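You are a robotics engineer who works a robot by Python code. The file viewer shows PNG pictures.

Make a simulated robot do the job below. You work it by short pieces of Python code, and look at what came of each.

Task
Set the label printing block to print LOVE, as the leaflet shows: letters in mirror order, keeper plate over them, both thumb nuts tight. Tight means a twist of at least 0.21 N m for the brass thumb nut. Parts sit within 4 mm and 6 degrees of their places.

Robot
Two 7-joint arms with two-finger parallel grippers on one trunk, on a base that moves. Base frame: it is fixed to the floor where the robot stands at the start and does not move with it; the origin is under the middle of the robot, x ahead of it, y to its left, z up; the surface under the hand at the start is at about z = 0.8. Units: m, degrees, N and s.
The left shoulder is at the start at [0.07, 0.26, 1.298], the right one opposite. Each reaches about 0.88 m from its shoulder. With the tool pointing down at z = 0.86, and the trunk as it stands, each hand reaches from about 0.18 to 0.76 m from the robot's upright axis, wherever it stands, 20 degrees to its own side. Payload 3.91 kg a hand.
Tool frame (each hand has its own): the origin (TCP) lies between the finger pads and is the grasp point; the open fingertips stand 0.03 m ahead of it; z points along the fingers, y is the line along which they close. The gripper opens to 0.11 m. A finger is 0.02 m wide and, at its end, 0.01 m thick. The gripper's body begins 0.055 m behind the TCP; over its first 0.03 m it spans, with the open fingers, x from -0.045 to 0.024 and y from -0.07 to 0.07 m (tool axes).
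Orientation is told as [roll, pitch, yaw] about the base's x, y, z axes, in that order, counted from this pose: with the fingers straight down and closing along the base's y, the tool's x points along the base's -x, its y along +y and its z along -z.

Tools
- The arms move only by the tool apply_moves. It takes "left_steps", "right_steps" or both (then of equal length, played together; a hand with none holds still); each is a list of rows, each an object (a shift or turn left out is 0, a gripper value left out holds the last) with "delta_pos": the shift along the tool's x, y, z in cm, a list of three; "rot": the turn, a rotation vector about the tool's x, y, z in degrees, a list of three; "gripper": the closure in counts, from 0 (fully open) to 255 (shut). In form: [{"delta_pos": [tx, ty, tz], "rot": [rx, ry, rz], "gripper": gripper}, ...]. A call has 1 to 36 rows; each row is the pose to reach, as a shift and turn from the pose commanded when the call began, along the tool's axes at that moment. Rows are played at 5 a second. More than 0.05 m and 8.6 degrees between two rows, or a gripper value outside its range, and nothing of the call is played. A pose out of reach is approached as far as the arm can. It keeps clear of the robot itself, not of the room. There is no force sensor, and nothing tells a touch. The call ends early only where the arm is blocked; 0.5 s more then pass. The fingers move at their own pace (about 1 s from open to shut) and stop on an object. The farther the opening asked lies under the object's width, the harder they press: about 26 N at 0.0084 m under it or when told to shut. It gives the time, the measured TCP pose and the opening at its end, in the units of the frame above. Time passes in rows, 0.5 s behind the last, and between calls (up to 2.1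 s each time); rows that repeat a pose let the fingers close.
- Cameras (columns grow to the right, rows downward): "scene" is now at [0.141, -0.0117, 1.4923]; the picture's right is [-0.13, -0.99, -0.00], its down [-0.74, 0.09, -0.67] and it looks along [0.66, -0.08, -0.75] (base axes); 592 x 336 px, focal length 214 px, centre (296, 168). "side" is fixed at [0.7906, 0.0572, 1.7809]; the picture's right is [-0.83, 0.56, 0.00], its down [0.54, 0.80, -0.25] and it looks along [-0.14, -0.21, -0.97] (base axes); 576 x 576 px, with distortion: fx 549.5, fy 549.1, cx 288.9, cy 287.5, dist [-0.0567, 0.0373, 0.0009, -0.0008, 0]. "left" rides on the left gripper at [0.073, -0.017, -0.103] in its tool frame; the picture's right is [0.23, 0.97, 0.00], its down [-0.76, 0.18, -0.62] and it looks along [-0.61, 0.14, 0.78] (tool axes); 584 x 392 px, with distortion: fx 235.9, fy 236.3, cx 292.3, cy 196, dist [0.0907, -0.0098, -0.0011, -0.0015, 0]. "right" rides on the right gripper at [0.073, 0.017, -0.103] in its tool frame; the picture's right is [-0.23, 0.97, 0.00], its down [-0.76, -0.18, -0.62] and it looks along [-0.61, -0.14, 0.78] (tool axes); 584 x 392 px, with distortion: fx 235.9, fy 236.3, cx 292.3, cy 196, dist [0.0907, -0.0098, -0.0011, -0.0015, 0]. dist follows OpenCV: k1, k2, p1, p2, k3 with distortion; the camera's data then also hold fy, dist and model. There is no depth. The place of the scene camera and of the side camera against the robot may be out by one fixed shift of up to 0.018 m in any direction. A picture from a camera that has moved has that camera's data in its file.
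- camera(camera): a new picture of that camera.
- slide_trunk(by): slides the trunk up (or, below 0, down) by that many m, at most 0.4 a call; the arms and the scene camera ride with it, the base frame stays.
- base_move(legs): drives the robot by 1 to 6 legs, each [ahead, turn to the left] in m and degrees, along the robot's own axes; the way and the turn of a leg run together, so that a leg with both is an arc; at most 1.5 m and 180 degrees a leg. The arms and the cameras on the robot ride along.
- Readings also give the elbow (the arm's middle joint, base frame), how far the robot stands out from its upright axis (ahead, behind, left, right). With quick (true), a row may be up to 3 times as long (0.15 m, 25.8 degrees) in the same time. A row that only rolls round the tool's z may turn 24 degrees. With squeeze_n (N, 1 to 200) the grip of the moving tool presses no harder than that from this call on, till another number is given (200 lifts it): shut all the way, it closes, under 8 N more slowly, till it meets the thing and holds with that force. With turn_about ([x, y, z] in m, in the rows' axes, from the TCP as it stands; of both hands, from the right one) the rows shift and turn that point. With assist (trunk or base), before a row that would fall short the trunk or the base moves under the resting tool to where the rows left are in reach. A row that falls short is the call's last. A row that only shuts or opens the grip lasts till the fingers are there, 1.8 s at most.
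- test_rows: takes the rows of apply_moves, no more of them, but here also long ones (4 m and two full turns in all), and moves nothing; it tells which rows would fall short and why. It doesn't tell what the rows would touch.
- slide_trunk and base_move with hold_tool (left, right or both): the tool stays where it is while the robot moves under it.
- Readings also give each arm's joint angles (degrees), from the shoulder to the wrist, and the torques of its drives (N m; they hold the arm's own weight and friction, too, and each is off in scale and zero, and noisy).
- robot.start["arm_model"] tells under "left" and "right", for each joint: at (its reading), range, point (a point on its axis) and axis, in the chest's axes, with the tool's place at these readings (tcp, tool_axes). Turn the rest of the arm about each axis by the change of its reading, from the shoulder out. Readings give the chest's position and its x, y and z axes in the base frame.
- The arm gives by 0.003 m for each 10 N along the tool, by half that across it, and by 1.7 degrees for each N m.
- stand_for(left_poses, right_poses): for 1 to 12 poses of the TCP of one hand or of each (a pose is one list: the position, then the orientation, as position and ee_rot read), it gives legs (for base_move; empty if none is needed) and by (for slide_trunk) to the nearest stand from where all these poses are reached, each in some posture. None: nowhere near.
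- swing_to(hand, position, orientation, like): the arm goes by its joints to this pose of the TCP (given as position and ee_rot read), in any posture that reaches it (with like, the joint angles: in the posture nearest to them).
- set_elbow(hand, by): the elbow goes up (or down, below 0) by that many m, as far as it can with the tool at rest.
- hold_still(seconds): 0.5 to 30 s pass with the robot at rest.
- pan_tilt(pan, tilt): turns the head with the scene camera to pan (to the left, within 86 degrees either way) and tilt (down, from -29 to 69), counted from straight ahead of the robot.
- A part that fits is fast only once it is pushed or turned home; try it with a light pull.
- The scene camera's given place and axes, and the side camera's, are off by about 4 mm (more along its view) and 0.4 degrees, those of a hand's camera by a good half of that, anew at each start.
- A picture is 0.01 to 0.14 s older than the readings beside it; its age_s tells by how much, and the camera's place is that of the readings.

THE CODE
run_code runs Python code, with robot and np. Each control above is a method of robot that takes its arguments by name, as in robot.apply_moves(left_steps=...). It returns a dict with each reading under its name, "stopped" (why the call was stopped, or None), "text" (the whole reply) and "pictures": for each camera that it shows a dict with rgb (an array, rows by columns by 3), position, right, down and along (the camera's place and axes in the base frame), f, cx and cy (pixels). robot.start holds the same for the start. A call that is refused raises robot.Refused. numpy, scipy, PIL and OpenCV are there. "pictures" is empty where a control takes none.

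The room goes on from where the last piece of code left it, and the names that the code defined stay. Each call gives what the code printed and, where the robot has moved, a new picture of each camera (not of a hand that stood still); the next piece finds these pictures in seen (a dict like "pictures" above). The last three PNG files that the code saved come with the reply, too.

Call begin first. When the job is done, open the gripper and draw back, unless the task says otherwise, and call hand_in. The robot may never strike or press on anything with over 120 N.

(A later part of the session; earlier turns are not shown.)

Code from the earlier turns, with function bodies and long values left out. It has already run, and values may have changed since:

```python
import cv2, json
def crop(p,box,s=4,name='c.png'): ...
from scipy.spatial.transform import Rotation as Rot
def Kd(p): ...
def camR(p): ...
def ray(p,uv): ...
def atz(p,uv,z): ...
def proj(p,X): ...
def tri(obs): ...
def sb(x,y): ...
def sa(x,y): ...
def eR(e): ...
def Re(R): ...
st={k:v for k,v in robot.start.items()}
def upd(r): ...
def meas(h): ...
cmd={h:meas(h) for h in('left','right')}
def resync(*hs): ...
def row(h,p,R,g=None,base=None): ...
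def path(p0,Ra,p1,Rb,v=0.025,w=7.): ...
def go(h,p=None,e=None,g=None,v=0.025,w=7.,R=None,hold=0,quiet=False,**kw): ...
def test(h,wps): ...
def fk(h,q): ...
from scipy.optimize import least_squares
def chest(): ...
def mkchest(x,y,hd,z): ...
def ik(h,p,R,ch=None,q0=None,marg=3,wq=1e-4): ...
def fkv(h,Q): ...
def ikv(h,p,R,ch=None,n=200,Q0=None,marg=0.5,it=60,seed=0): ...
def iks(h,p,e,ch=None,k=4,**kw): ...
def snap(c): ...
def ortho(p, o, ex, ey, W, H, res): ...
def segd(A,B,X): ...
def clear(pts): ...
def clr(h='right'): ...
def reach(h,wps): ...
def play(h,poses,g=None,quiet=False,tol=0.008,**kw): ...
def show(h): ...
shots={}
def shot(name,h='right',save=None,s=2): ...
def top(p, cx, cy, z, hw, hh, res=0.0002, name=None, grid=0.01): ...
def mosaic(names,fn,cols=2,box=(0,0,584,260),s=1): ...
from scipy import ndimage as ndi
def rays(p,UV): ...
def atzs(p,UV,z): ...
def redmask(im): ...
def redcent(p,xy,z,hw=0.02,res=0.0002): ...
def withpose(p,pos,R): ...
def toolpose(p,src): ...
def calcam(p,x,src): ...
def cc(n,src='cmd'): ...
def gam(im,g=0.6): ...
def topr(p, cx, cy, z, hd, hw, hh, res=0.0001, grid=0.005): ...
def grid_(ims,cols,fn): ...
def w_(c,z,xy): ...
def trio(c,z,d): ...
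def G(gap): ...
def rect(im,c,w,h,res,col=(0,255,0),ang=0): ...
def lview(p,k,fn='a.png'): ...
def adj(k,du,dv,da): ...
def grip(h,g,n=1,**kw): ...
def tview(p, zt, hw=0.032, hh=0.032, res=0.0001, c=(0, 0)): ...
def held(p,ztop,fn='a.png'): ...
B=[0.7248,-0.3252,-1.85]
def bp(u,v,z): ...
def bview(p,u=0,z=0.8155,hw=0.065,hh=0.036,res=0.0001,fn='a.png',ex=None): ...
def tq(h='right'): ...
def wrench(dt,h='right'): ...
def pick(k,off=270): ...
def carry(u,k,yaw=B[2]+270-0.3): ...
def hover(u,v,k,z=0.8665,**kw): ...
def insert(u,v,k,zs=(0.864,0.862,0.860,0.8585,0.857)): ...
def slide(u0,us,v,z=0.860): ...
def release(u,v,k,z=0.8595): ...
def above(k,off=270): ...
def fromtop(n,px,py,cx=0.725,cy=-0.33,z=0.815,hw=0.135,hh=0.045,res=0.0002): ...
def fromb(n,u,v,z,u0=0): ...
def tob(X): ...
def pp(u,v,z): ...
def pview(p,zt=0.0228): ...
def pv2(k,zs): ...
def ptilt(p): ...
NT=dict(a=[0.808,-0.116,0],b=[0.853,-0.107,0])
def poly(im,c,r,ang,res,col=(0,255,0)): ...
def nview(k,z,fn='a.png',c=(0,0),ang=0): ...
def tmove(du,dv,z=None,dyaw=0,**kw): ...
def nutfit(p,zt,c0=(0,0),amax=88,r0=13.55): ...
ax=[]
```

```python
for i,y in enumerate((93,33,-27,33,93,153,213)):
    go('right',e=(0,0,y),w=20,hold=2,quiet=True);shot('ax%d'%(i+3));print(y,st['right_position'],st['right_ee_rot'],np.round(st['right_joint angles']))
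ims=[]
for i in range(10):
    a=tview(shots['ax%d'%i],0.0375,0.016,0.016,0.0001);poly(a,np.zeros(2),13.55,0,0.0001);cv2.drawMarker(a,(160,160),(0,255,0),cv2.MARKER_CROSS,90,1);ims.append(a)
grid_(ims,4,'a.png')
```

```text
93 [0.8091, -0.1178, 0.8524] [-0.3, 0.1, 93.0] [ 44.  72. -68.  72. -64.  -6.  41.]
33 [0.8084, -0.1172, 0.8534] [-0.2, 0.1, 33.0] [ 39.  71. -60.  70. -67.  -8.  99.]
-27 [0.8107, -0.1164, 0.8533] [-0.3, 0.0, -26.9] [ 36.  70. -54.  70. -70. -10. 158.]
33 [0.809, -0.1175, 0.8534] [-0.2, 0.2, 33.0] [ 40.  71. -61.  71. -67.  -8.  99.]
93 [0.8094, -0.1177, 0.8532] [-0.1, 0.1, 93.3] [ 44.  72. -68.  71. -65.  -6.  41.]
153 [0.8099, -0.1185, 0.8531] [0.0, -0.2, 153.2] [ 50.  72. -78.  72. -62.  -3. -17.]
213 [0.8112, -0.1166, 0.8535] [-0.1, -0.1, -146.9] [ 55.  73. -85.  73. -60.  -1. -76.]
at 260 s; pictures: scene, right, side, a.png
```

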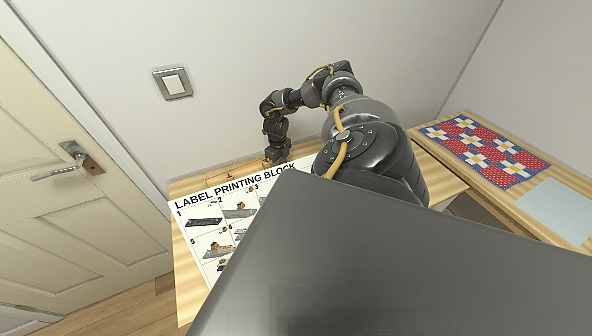

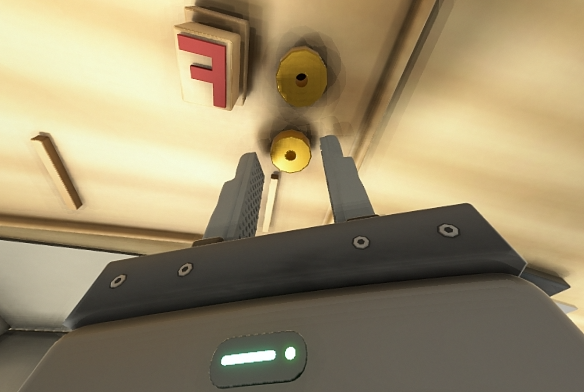

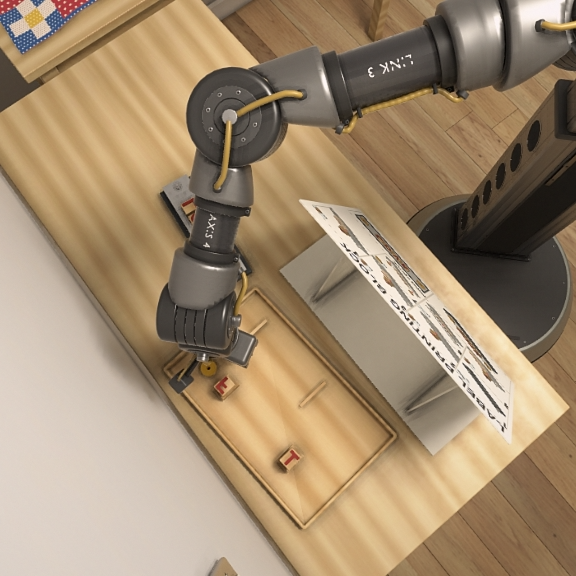

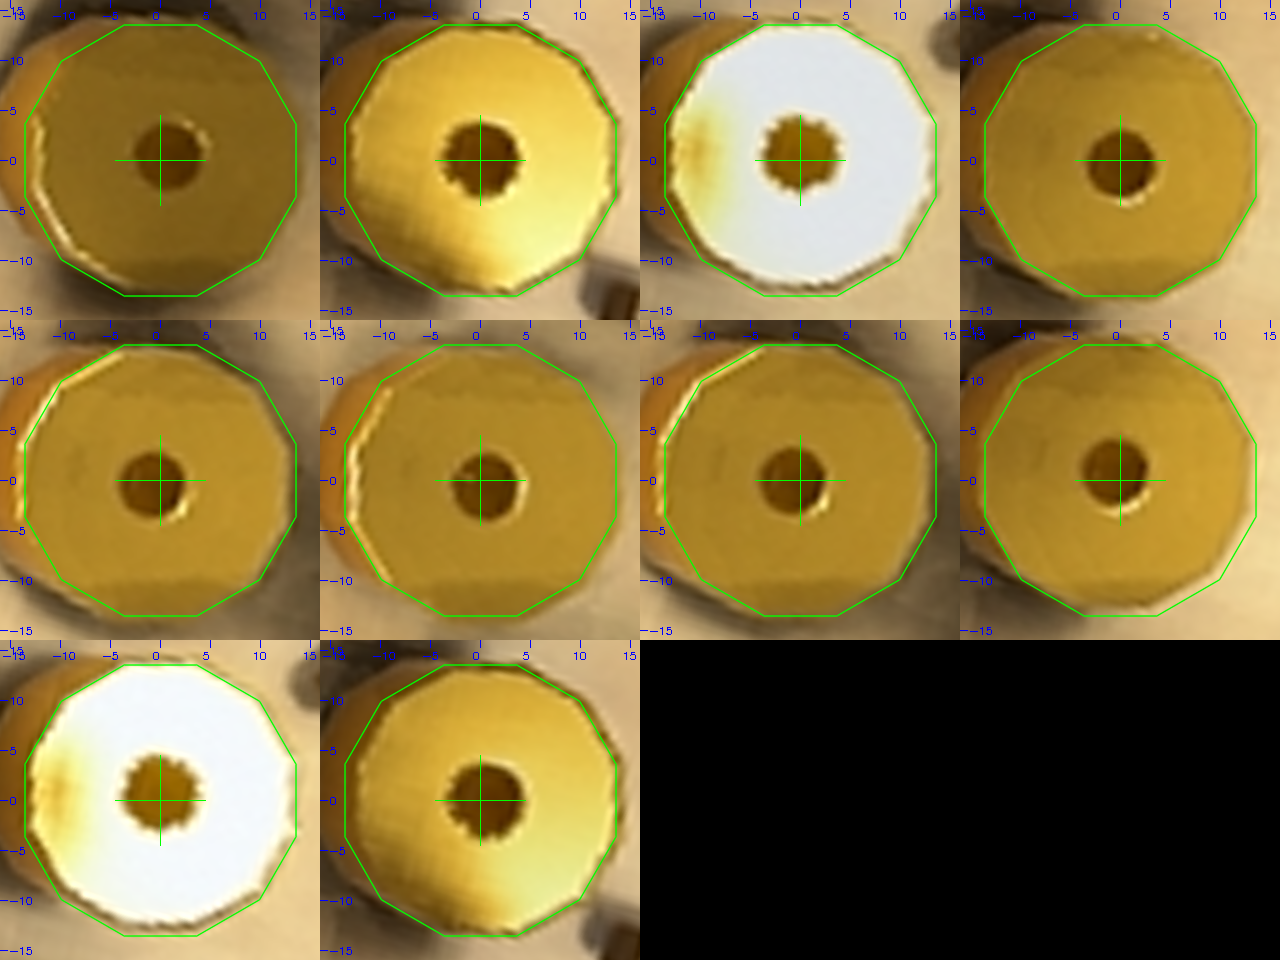

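```python
tmove(0.1,0,0.836,v=0.005,hold=3);print(nutfit(shot('Na2'),0.0215))
grip('right',G(0.031));grip('right',255,3,squeeze_n=20)
tmove(0,0,0.85,v=0.005,quiet=True);tmove(0,0,0.91,v=0.02,hold=2)
nview('Na3',0.91-0.0215)
```

```text
right t 261.1 p [0.8081, -0.1176, 0.8387] e [-0.1, -0.1, -146.9] gap 0.0397 q [ 53  71 -85  71 -58  -1 -76] clr 0.097 err mm [-0.1 -1.7  2.7] deg [0.03 0.14 0.1 ]
(array([-0.32,  0.44,  0.39]), np.float64(0.24))
gap 0.0308 t 261.7
gap 0.0274 t 262.9
right t 265.3 p [0.8084, -0.1175, 0.9116] e [-0.1, -0.2, -146.9] gap 0.0274 q [ 60  77 -81  80 -69  -3 -73] clr 0.136 err mm [ 0.2 -1.6  1.6] deg [-0.03  0.22  0.1 ]
at 265 s; pictures: scene, right, side, a.png
```

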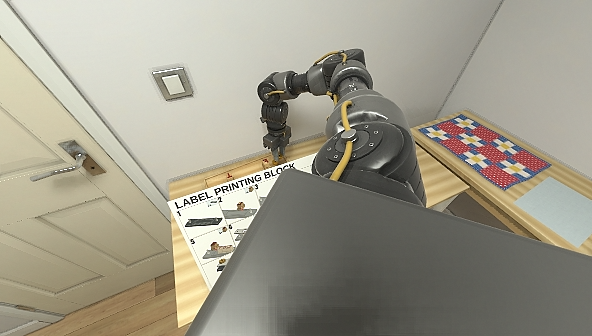

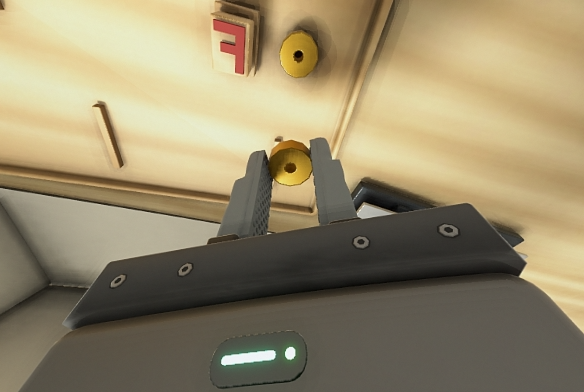

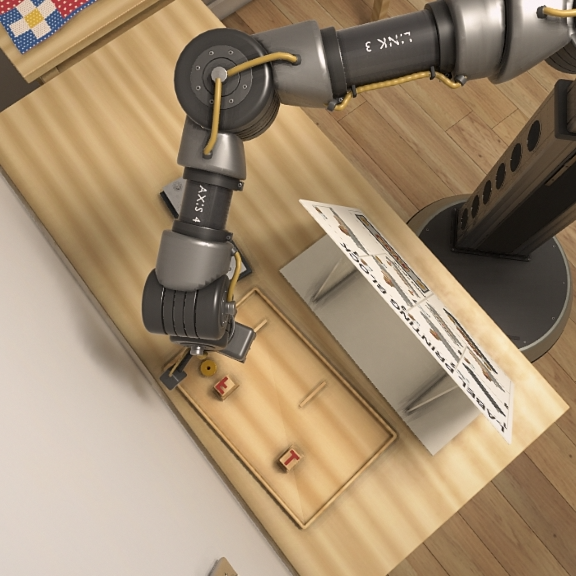

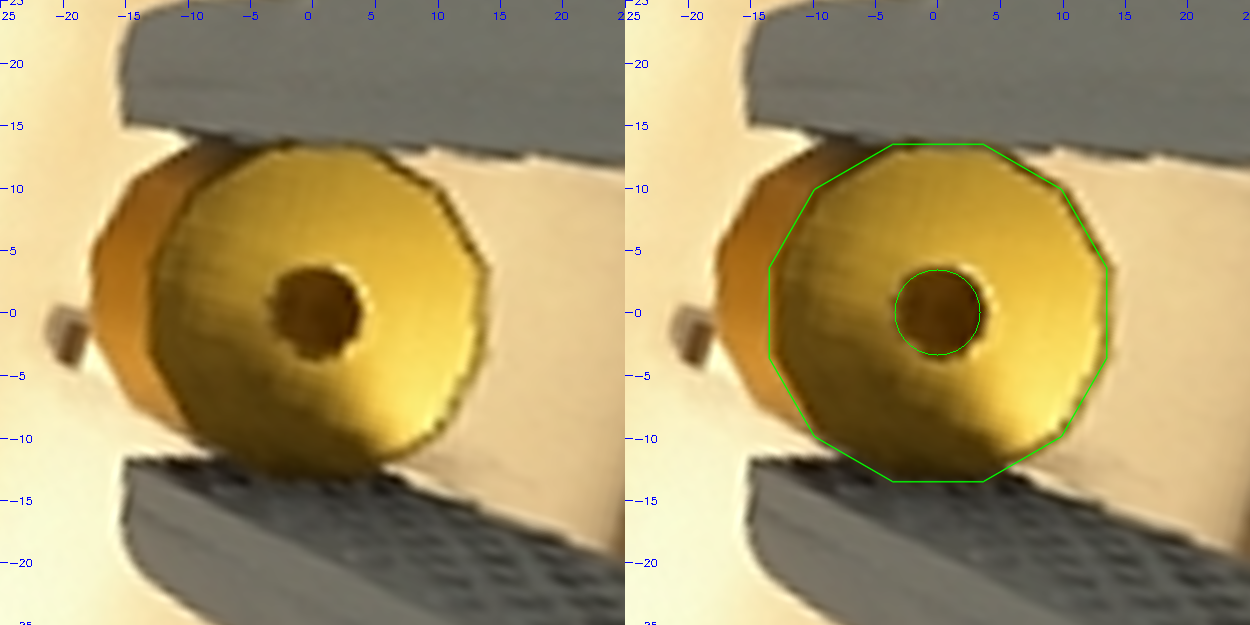

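```python
go('right',(0.75,-0.22,0.91),(0,0,B[2]+270),w=8.4,quiet=True)
go('right',bp(-68,-0.3,0.888),v=0.012,hold=3)
p=shot('Sa0')
def sview(p,u0,z,hw=0.04,hh=0.035,res=0.000125):
    c=bp(u0,0,z);return topr(cc(p),c[0],c[1],z,B[2],hw,hh,res)
grid_([sview(p,-93,0.841),sview(p,-93,0.8265)],2,'b.png')
go('right',bp(-94,-0.3,0.885),v=0.008,quiet=True)
go('right',bp(-94,-0.3,0.877),v=0.004,hold=3)
p=shot('Sa1');grid_([sview(p,-93,0.841),sview(p,-93,0.8265)],2,'a.png')
```

```text
right t 268.8 p [0.7289, -0.257, 0.8893] e [0.0, 0.0, -91.9] gap 0.0274 q [  46   95  -92   95  -44    0 -130] clr 0.085 err mm [2.2 0.2 1.3] deg [ 0.   -0.   -0.05]
right t 271.1 p [0.7296, -0.2316, 0.8782] e [0.1, 0.0, -91.9] gap 0.0274 q [  46   92  -90   95  -46   -2 -128] clr 0.076 err mm [ 2.1 -0.4  1.2] deg [-0.   -0.1  -0.05]
at 271 s; pictures: scene, right, side, b.png, a.png
```

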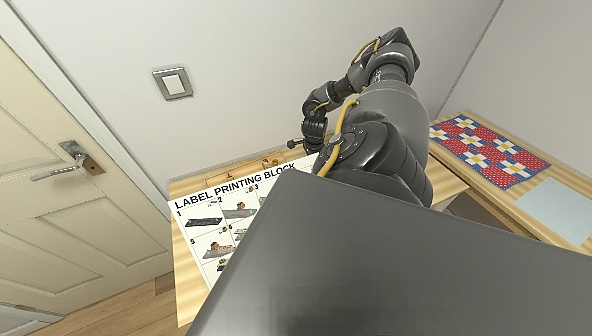

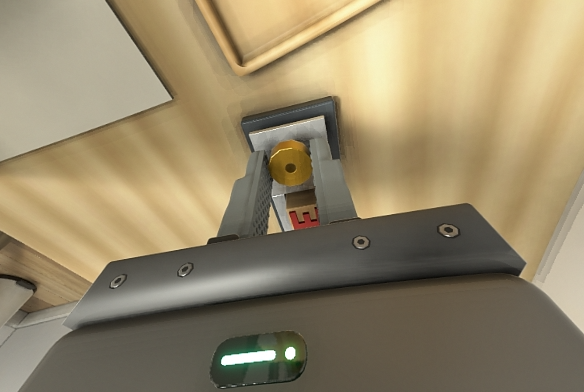

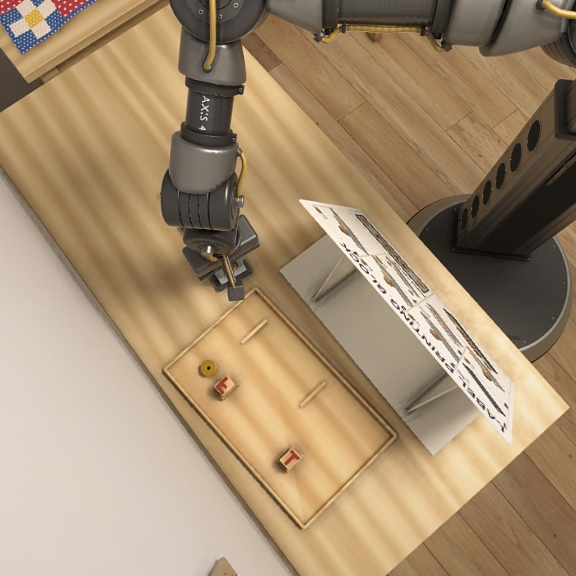

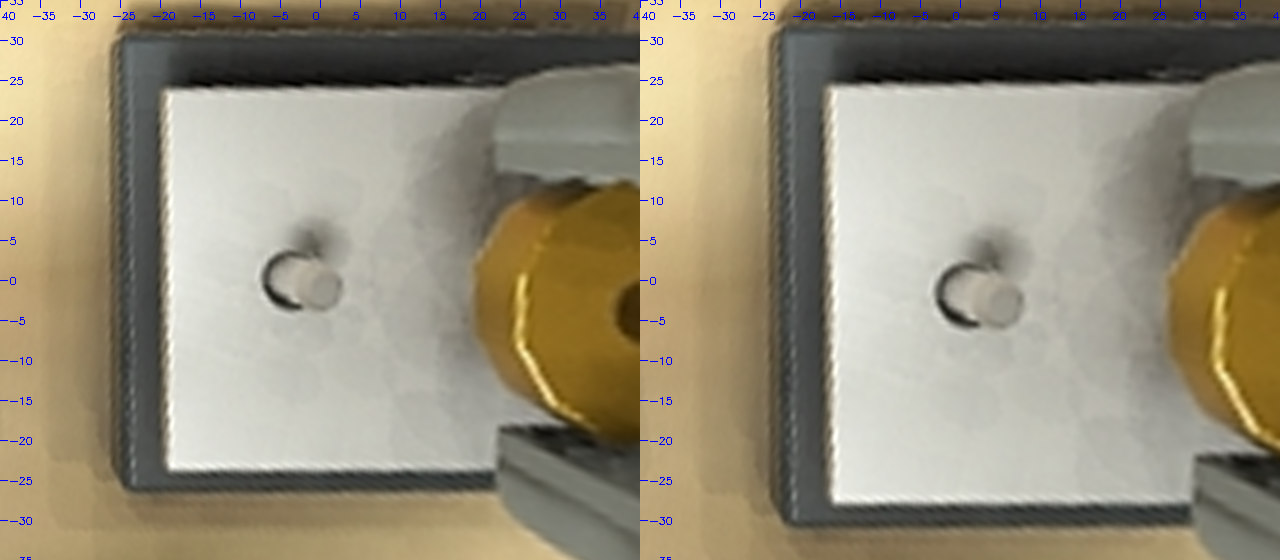

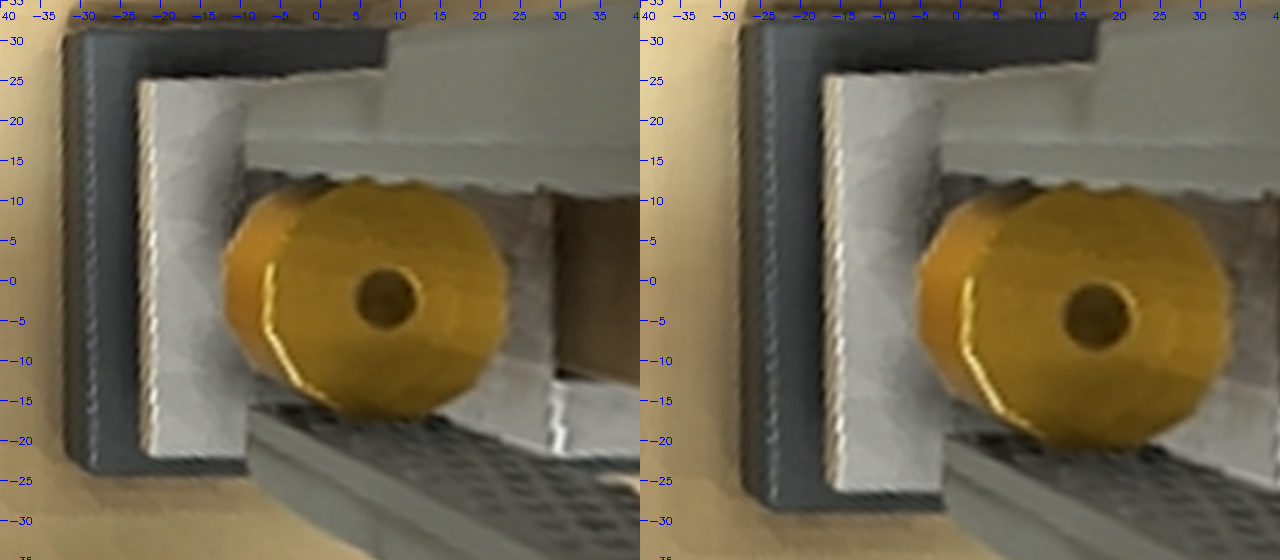

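```python
SU=[-93.0,-0.3]
go('right',bp(*SU,0.876),hold=2,quiet=True);t0=tq()
for z in np.arange(0.8745,0.857,-0.0015):
    go('right',bp(*SU,z),hold=1,quiet=True);w=wrench(tq()-t0);print(round(z,4),st['right_position'],st['right_ee_rot'],w.round(1))
    if st['right_position'][2]-z>0.0032 and w[2]>3: break
nview('Sa2',z-0.0215)
```

```text
0.8745 [0.7302, -0.2326, 0.8753] [0.0, 0.0, -91.9] [0.7 0.1 3.9]
0.873 [0.7291, -0.2335, 0.8739] [0.1, 0.0, -91.9] [-0.2  1.5  4.2]
0.8715 [0.7291, -0.2337, 0.8716] [0.1, 0.0, -91.9] [-0.6  0.   4.8]
0.87 [0.7293, -0.2336, 0.8712] [0.0, 0.0, -91.9] [-0.7  0.3  4.2]
0.8685 [0.7292, -0.2338, 0.8693] [0.1, 0.0, -91.9] [ 1.5 -0.6  0.5]
0.867 [0.73, -0.2341, 0.8691] [0.1, 0.0, -91.9] [ 0.2 -0.   2.9]
0.8655 [0.7284, -0.2342, 0.8672] [0.1, 0.0, -91.9] [ 3.6 -0.8  0.5]
0.864 [0.7284, -0.2342, 0.8672] [0.2, 0.0, -91.9] [ 3.8 -1.   8.1]
0.8625 [0.7284, -0.2342, 0.8671] [0.2, 0.0, -91.9] [ 2.3 -0.6 12.9]
at 277 s; pictures: scene, right, side, a.png
```

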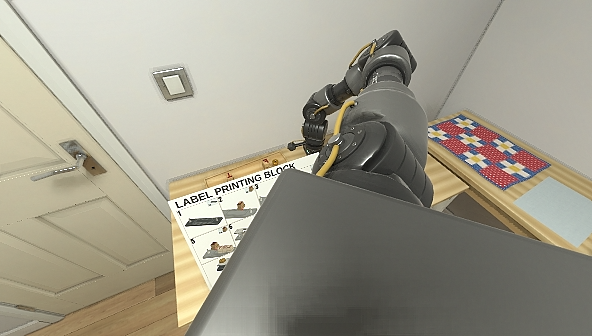

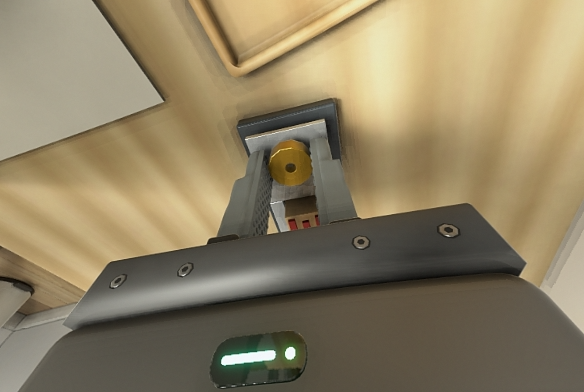

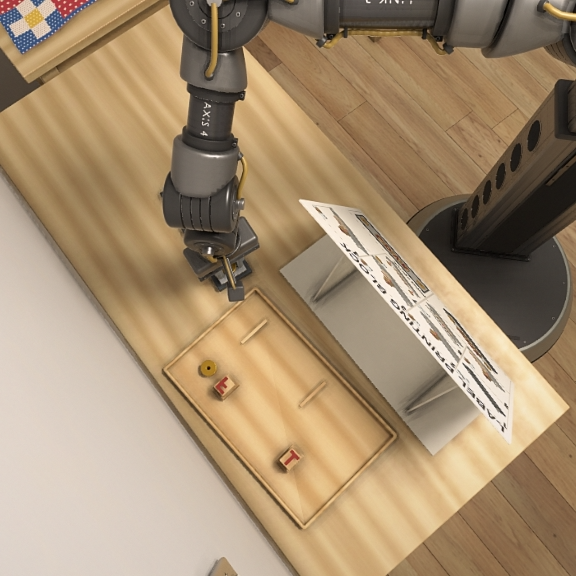

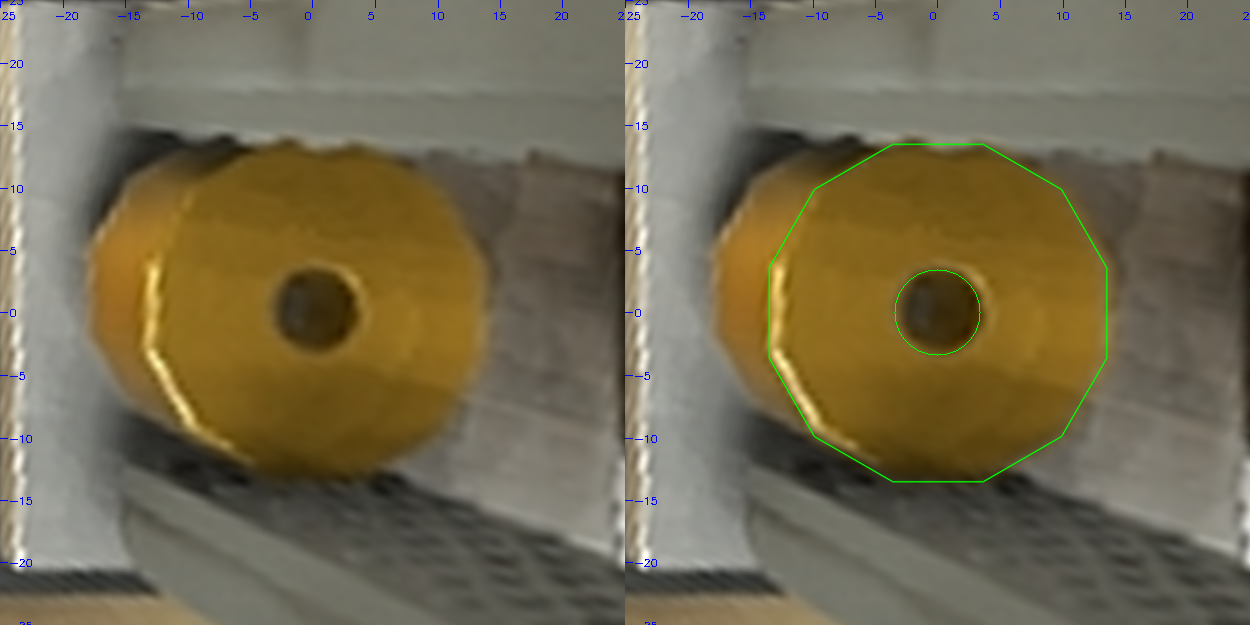

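```python
def turn(d,z=None,w=15,hold=0,quiet=True,**kw):
    p,R=cmd['right'];n=int(np.ceil(abs(d)/w));z0=p[2];z=z0 if z is None else z
    ps=[(np.r_[p[:2],z0+(z-z0)*i/n],Rot.from_euler('z',d*i/n,degrees=True).as_matrix()@R) for i in range(1,n+1)]
    return play('right',ps+[ps[-1]]*hold,quiet=quiet,**kw)
def yerr(): return np.degrees(Rot.from_matrix(meas('right')[1]@cmd['right'][1].T).as_rotvec())[2]
def line(tag=''): print(tag,'zc',round(cmd['right'][0][2],4),st['right_position'],st['right_ee_rot'],'yerr %.2f'%yerr(),'gap',st['right_finger_gap'],'tq567',tq()[4:],'q7',st['right_joint angles'][6],'clr',clr())
go('right',bp(*SU,0.8645),hold=1,quiet=True);line()
for i in range(9):
    turn(-30);line(-30*(i+1))
    if abs(tq()[6])>0.3: break
nview('Sa3',cmd['right'][0][2]-0.0215)
```

```text
zc 0.8645 [0.7284, -0.2341, 0.8671] [0.2, 0.0, -91.9] yerr -0.05 gap 0.0274 tq567 [-0.39  0.37  0.03] q7 -128.0 clr 0.077
-30 zc 0.8645 [0.7285, -0.2341, 0.867] [0.2, 0.0, -121.5] yerr 0.35 gap 0.0274 tq567 [-0.28  0.41  0.02] q7 -98.4 clr 0.076
-60 zc 0.8645 [0.7286, -0.2342, 0.867] [0.3, 0.0, -151.5] yerr 0.35 gap 0.0274 tq567 [-0.11  0.31  0.13] q7 -68.4 clr 0.077
-90 zc 0.8645 [0.7286, -0.2343, 0.8669] [0.3, 0.2, 178.4] yerr 0.25 gap 0.0274 tq567 [-0.41  0.24  0.06] q7 -38.2 clr 0.076
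-120 zc 0.8645 [0.7286, -0.2345, 0.8668] [0.2, 0.2, 148.5] yerr 0.35 gap 0.0274 tq567 [-0.74  0.23  0.07] q7 -8.4 clr 0.077
-150 zc 0.8645 [0.7277, -0.2341, 0.8666] [-0.2, 0.4, 118.4] yerr 0.25 gap 0.0274 tq567 [-0.09  0.37  0.07] q7 21.7 clr 0.076
-180 zc 0.8645 [0.7277, -0.2342, 0.8665] [-0.2, 0.3, 88.5] yerr 0.35 gap 0.0274 tq567 [-0.03  0.17  0.05] q7 51.6 clr 0.077
-210 zc 0.8645 [0.7276, -0.2341, 0.8664] [-0.2, 0.3, 58.2] yerr 0.05 gap 0.0274 tq567 [-0.06  0.14  0.  ] q7 81.9 clr 0.077
-240 zc 0.8645 [0.7275, -0.2341, 0.8663] [-0.1, 0.0, 28.3] yerr 0.15 gap 0.0274 tq567 [-0.04  0.14  0.16] q7 111.8 clr 0.077
-270 zc 0.8645 [0.7276, -0.234, 0.8662] [-0.1, 0.1, -1.7] yerr 0.15 gap 0.0274 tq567 [ 0.17 -0.04  0.07] q7 141.8 clr 0.078
at 284 s; pictures: scene, right, side, a.png
```

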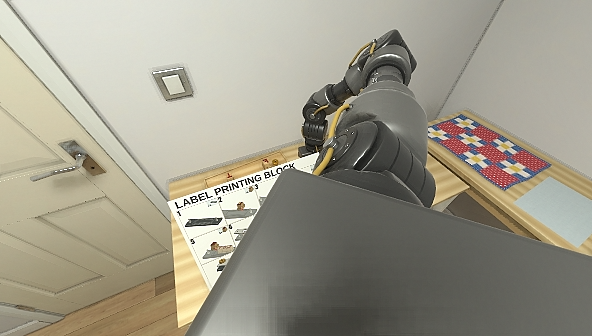

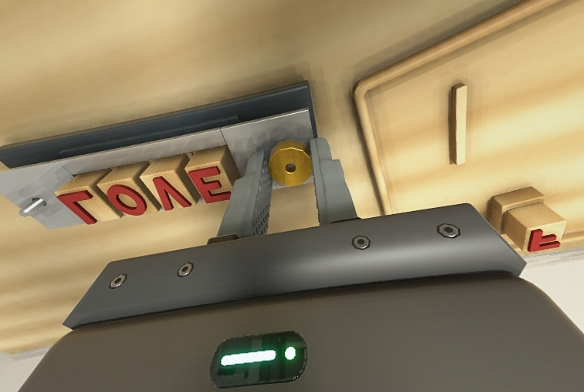

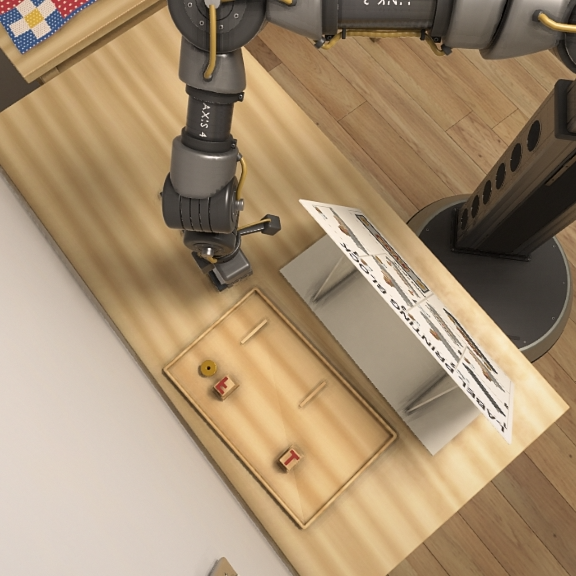

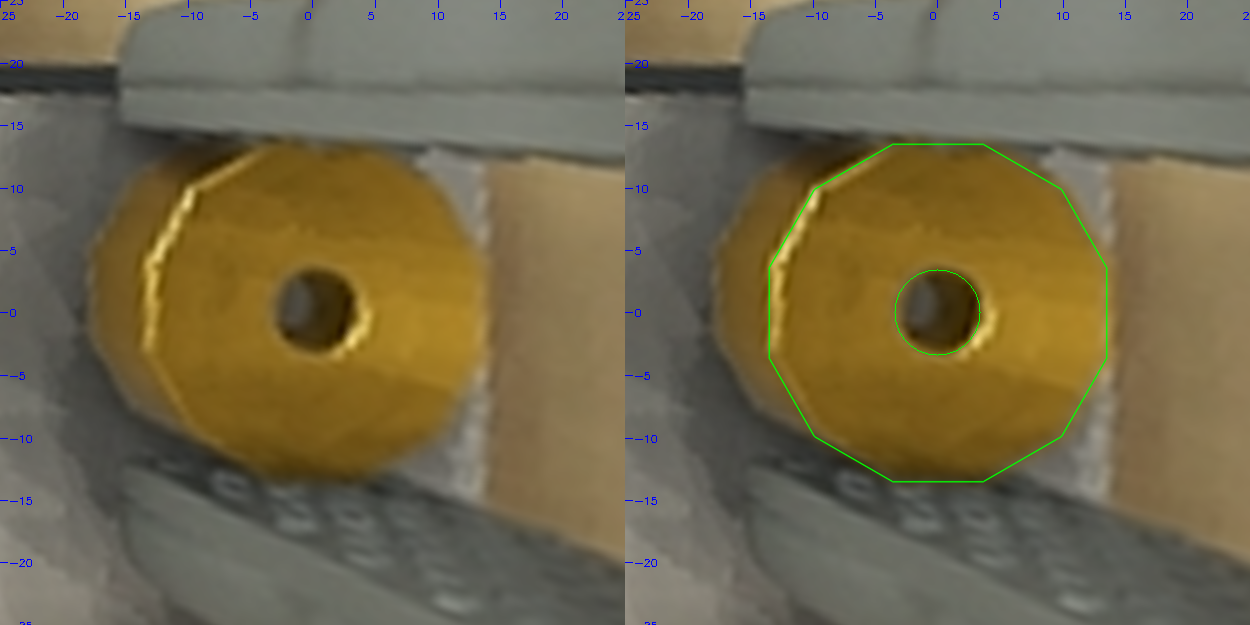

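```python
def regrip(z,back=270,sq=10,k=None):
    p=cmd['right'][0]
    grip('right',G(0.035),2)
    go('right',np.r_[p[:2],z],quiet=True)
    turn(back,w=22,hold=2)
    if k: print('nut',safe_fit(shot(k)))
    grip('right',G(0.0305));grip('right',255,3,squeeze_n=sq)
def safe_fit(p):
    try: return nutfit(p,0.0215)
    except Exception as e: return None
def stroke(total=270,step=45,drop=0.0008,lim=0.2):
    z0=cmd['right'][0][2];n=int(total/step);out=[]
    for i in range(n):
        turn(-step,z=z0-drop*(i+1)/n);out.append(tq()[6])
        if tq()[6]>lim or yerr()>0.9: line('limit at %d'%(step*(i+1)));print(out);return step*(i+1),True
    line('end');print(out);return total,False
regrip(0.865,k='Sa4');line('closed');nview(shots['Sa4'],0.865-0.0215,'b.png')
print(stroke())
nview('Sa5',cmd['right'][0][2]-0.0215)
```

```text
gap 0.0351 t 285.1
right hand would fall short: row 9, 10, 11, 12, 13, 14, 15 (row 9: joint 7 at its end (1 is at the shoulder); short by 0.0 m and 142.0 degrees; another posture of the arm reaches the last pose; with assist the robot looks for a place from which the rows are in reach)
Traceback (most recent call last):
  File "code73", line 18, in <module>
    regrip(0.865,k='Sa4');line('closed');nview(shots['Sa4'],0.865-0.0215,'b.png')
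    ~~~~~~^^^^^^^^^^^^^^^
  File "code73", line 6, in regrip
    turn(back,w=22,hold=2)
    ~~~~^^^^^^^^^^^^^^^^^^
  File "code72", line 5, in turn
    return play('right',ps+[ps[-1]]*hold,quiet=quiet,**kw)
  File "code14", line 11, in play
    if not reach(h,ch): raise RuntimeError('not in reach')
                        ^^^^^^^^^^^^^^^^^^^^^^^^^^^^^^^^^^
RuntimeError: not in reach
at 285 s; pictures: scene, right, side
```

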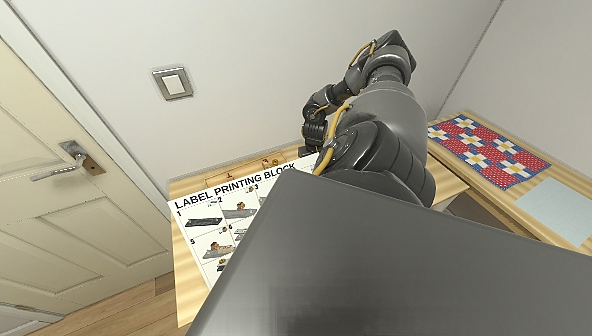

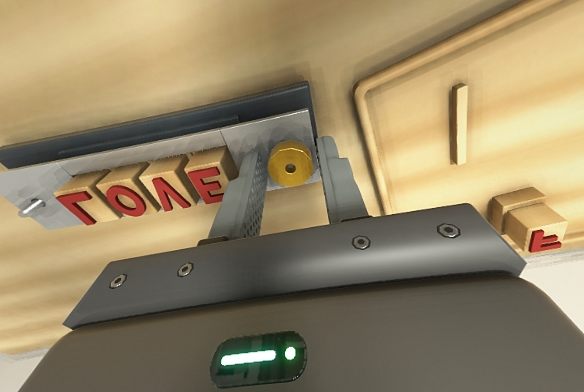

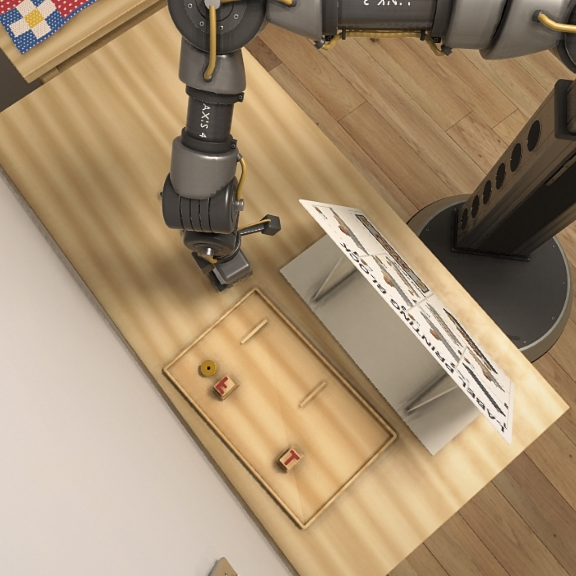

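```python
def regrip(z,back=270,sq=10,k=None):
    p=cmd['right'][0]
    if st['right_finger_gap']<0.034: grip('right',G(0.035),2)
    go('right',np.r_[p[:2],z],quiet=True)
    turn(back/2,w=20);turn(back/2,w=20,hold=2)
    if k: print('nut',safe_fit(shot(k)))
    grip('right',G(0.0305));grip('right',255,3,squeeze_n=sq)
regrip(0.865,k='Sa4');line('closed');nview(shots['Sa4'],0.865-0.0215,'b.png')
print(stroke())
nview('Sa5',cmd['right'][0][2]-0.0215)
```

```text
nut (array([ 0.8 ,  0.53, -0.11]), np.float64(0.17))
gap 0.0304 t 290.3
gap 0.0273 t 291.3
closed zc 0.865 [0.7291, -0.233, 0.8676] [0.1, -0.2, -91.7] yerr 0.15 gap 0.0273 tq567 [ 0.18 -0.08 -0.01] q7 -127.9 clr 0.076
limit at 135 zc 0.8646 [0.7291, -0.2332, 0.8672] [0.1, 0.4, 133.2] yerr 0.05 gap 0.0273 tq567 [-0.11  0.18  0.21] q7 7.3 clr 0.076
[np.float64(0.1), np.float64(0.08), np.float64(0.21)]
(135, True)
at 294 s; pictures: scene, right, side, b.png, a.png
```

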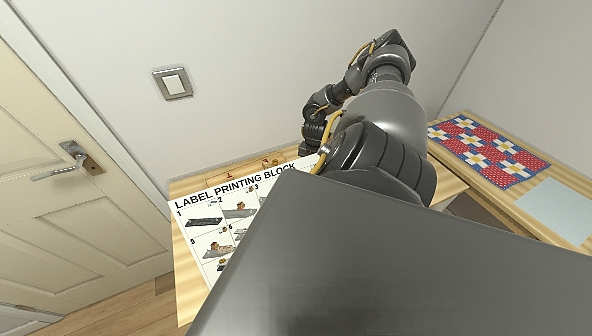

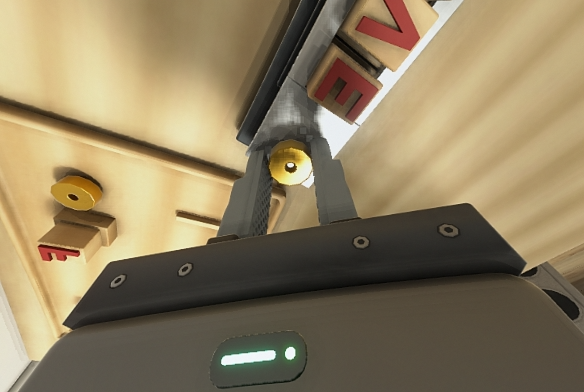

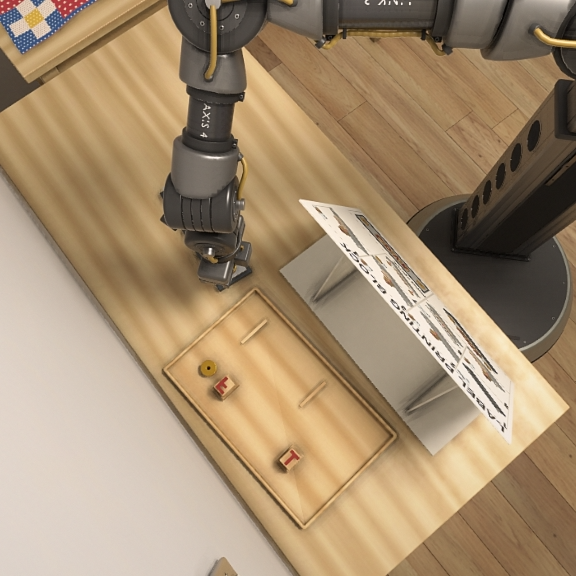

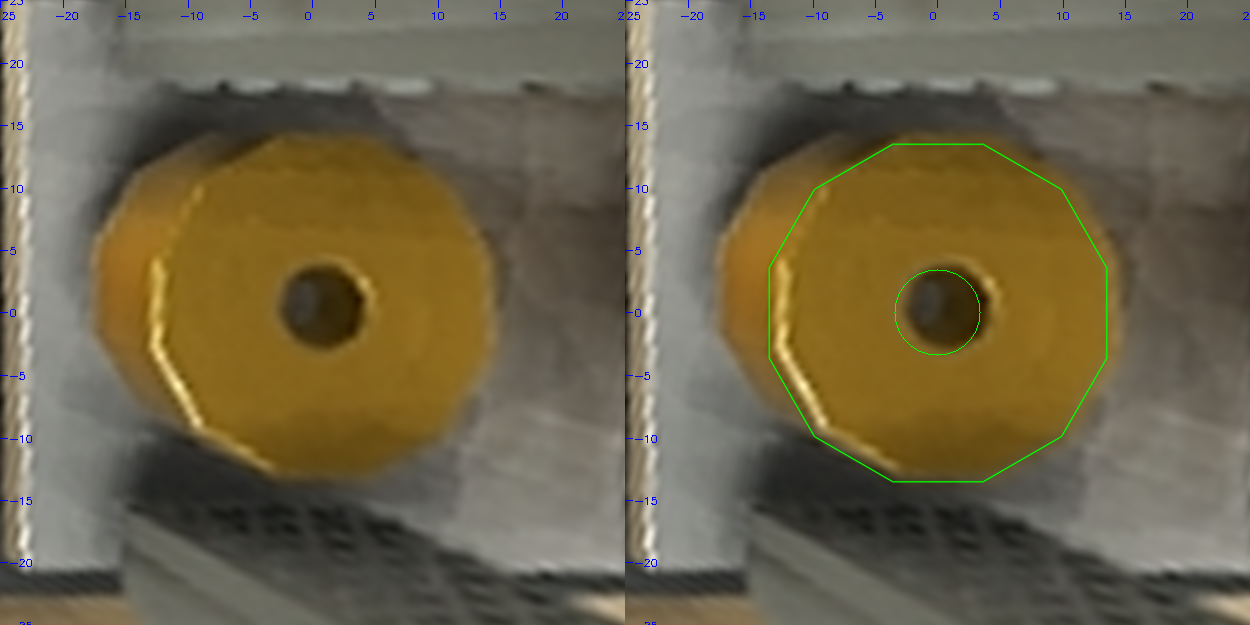

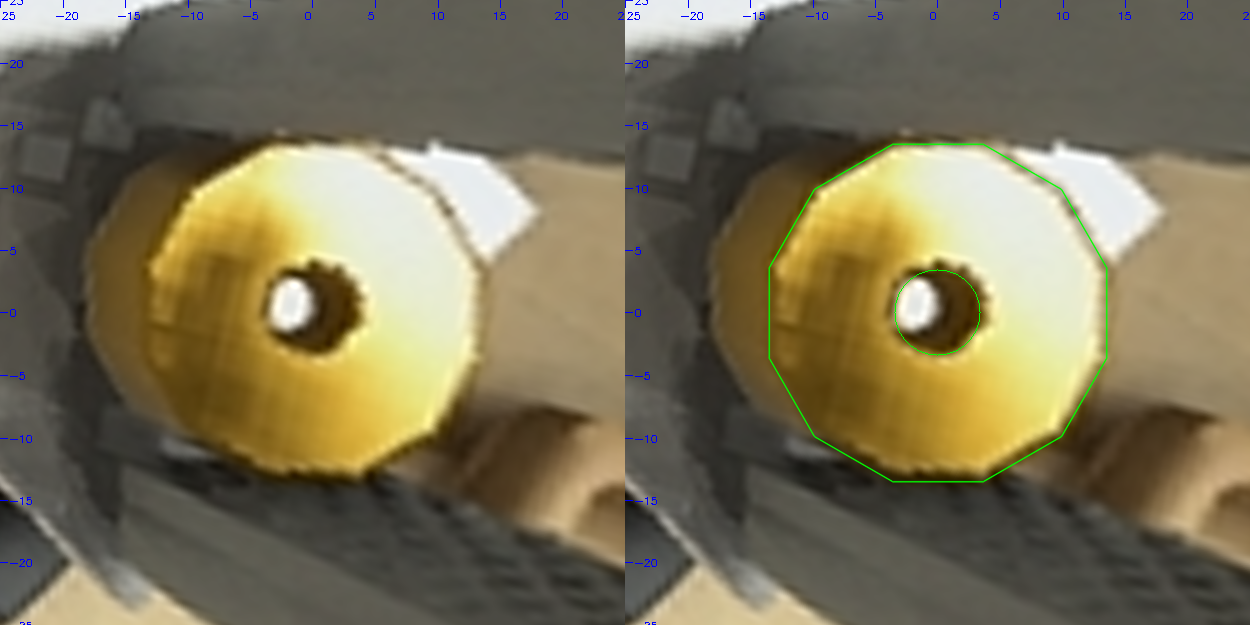

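```python
def tqs(n=8,show_=False):
    v=[]
    for i in range(n):
        upd(robot.apply_moves(right_steps=[{}]));v.append(tq())
    v=np.array(v)
    if show_: print(v[:,6],st['time_s'])
    return v.mean(0)
print(tqs(10,True))
v=[]
for i in range(6): upd(robot.camera(camera='scene'));v.append(tq()[6])
print(v,st['time_s'])
```

```text
[ 0.04  0.05  0.06  0.01  0.03  0.03  0.01  0.07 -0.04  0.01] 297.3
[ 3.848 17.892  5.601 -0.933  0.151  0.037  0.027]
[np.float64(0.01), np.float64(0.01), np.float64(0.01), np.float64(0.01), np.float64(0.01), np.float64(0.01)] 297.3
at 297 s; pictures: scene, side
```

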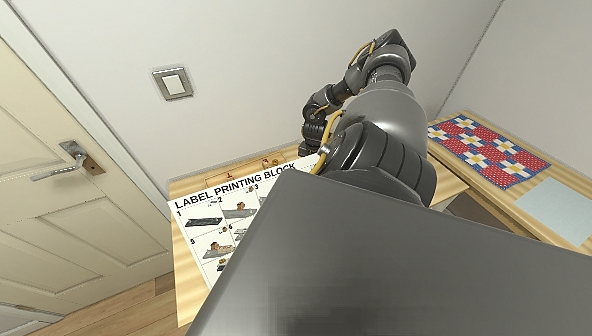

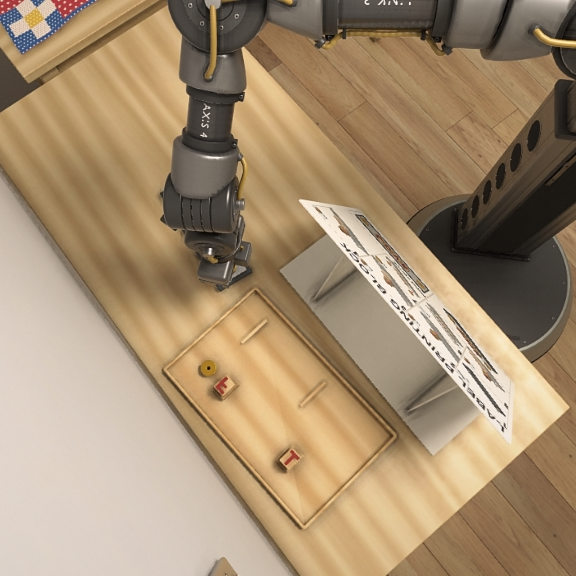

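```python
def stroke(total=270,step=45,drop=0.0008,lim=0.15):
    z0=cmd['right'][0][2];n=int(round(total/step));out=[]
    for i in range(n):
        turn(-step,z=z0-drop*(i+1)/n,hold=1);v=float(tq()[6]);out.append(v)
        if v>lim or yerr()>0.6 or st['right_finger_gap']>0.02765:
            m=tqs(4)[6]
            if m>lim-0.02 or st['right_finger_gap']>0.02765: line('limit at %d, mean %.3f'%(step*(i+1),m));print(out);return step*(i+1),True
    line('end');print(out);return total,False
print(stroke(135,drop=0.0004))
for k in range(3):
    regrip(cmd['right'][0][2],k='Sa6');r=stroke()
    if r[1]: break
nview('Sa7',cmd['right'][0][2]-0.0215)
```

```text
end zc 0.8642 [0.7291, -0.233, 0.8668] [0.0, -0.1, -1.8] yerr 0.05 gap 0.0273 tq567 [-0.06  0.17 -0.09] q7 142.3 clr 0.077
[0.04, 0.0, -0.09]
(135, False)
gap 0.037 t 301.4
nut (array([0.2 , 0.54, 0.17]), np.float64(0.16))
gap 0.0308 t 306.6
gap 0.0273 t 307.6
end zc 0.8634 [0.729, -0.2328, 0.8648] [-0.1, 0.0, -1.6] yerr 0.25 gap 0.0273 tq567 [-0.38  0.48 -0.03] q7 142.1 clr 0.077
[0.14, 0.03, -0.05, 0.07, 0.07, -0.03]
gap 0.0343 t 315.2
nut (array([0.61, 0.62, 1.6 ]), np.float64(0.15))
gap 0.0306 t 320.0
gap 0.0273 t 321.0
end zc 0.8626 [0.7292, -0.2344, 0.8655] [0.0, 0.0, -1.8] yerr 0.05 gap 0.0273 tq567 [0.08 0.04 0.  ] q7 142.4 clr 0.077
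[0.03, 0.08, 0.04, 0.04, 0.05, 0.0]
gap 0.0355 t 328.1
nut (array([0.65, 0.33, 1.96]), np.float64(0.16))
gap 0.0314 t 332.9
gap 0.0275 t 333.9
end zc 0.8618 [0.7292, -0.2324, 0.864] [-0.4, -0.2, -1.9] yerr -0.05 gap 0.0275 tq567 [0.28 0.18 0.09] q7 142.6 clr 0.076
[0.08, 0.1, 0.11, 0.02, 0.04, 0.09]
at 340 s; pictures: scene, right, side, a.png
```

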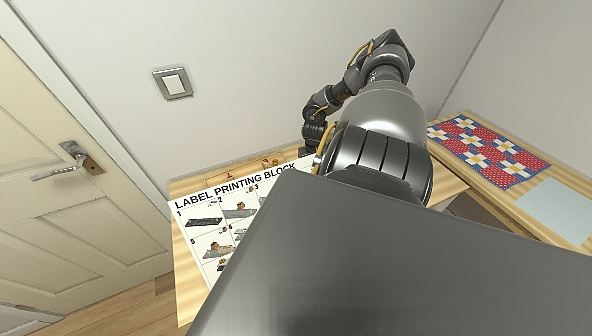

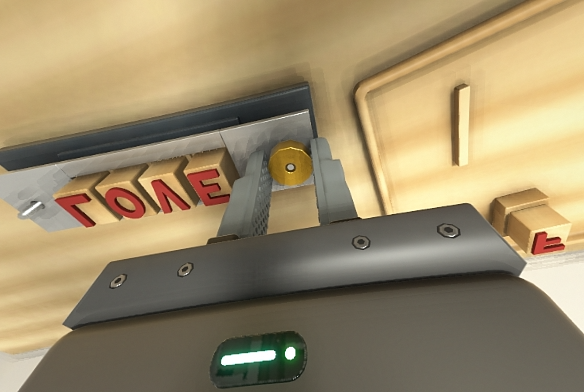

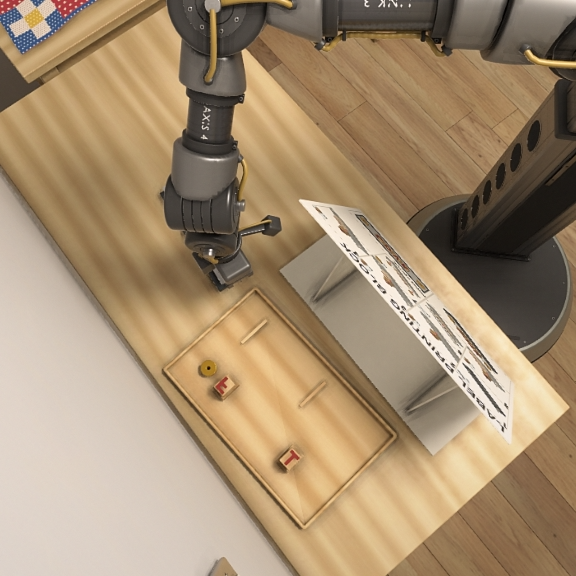

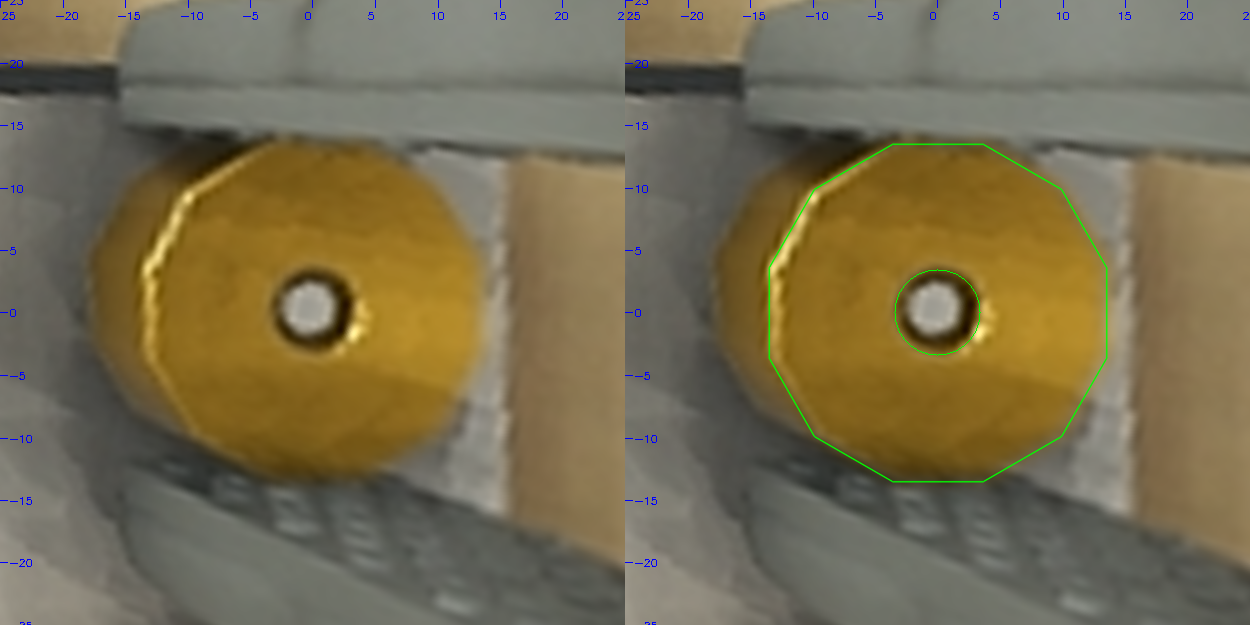

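```python
print(st['right_joint angles'],st['chest position'],st['right_elbow'])
SU=[-92.8,0.0]
grip('right',G(0.035),2);go('right',bp(*SU,cmd['right'][0][2]),quiet=True)
for k in range(4):
    regrip(max(cmd['right'][0][2],0.8595),k='Sa6');r=stroke(step=30,drop=0.0007)
    if r[1]: break
nview('Sa7',cmd['right'][0][2]-0.0215)
```

```text
[5.3, 91.3, -53.0, 93.7, -42.5, -1.7, 142.6] [0.0739, 0.0195, 1.3184] [0.6117, -0.3362, 1.3038]
gap 0.0357 t 340.9
nut (array([ 0.05, -0.64,  0.66]), np.float64(0.16))
gap 0.0313 t 346.0
gap 0.0275 t 347.2
end zc 0.8611 [0.7296, -0.2328, 0.8624] [-0.1, 0.0, -1.7] yerr 0.15 gap 0.0275 tq567 [ 0.43 -0.05  0.11] q7 142.2 clr 0.078
[0.12, 0.1, 0.06, 0.04, 0.02, 0.1, 0.06, 0.06, 0.11]
gap 0.0356 t 355.6
nut (array([ 0.74, -0.35,  1.99]), np.float64(0.16))
gap 0.0315 t 360.9
gap 0.0274 t 361.9
end zc 0.8604 [0.7283, -0.2335, 0.8622] [-0.1, -0.2, -1.8] yerr 0.05 gap 0.0274 tq567 [0.66 0.08 0.05] q7 142.5 clr 0.076
[0.04, 0.08, 0.03, 0.05, 0.03, 0.0, 0.09, 0.11, 0.05]
gap 0.0346 t 371.1
nut (array([1.15, 0.55, 2.2 ]), np.float64(0.2))
gap 0.0305 t 375.7
gap 0.0276 t 376.7
end zc 0.8597 [0.7303, -0.2331, 0.8606] [-0.1, 0.2, -1.5] yerr 0.35 gap 0.0275 tq567 [ 0.43 -0.12  0.12] q7 141.7 clr 0.077
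[0.16, 0.08, -0.11, 0.13, 0.22, -0.14, 0.19, 0.12, 0.12]
gap 0.0348 t 391.2
nut (array([ 1.66, -0.52, 10.1 ]), np.float64(0.23))
gap 0.0309 t 396.3
gap 0.0275 t 397.5
limit at 270, mean 0.058 zc 0.859 [0.7293, -0.2334, 0.8614] [-0.2, 0.0, -1.7] yerr 0.15 gap 0.0277 tq567 [0.1  0.05 0.1 ] q7 141.9 clr 0.078
[0.09, 0.13, 0.1, 0.11, 0.15, 0.06, 0.13, 0.04, 0.02]
at 409 s; pictures: scene, right, side, a.png
```

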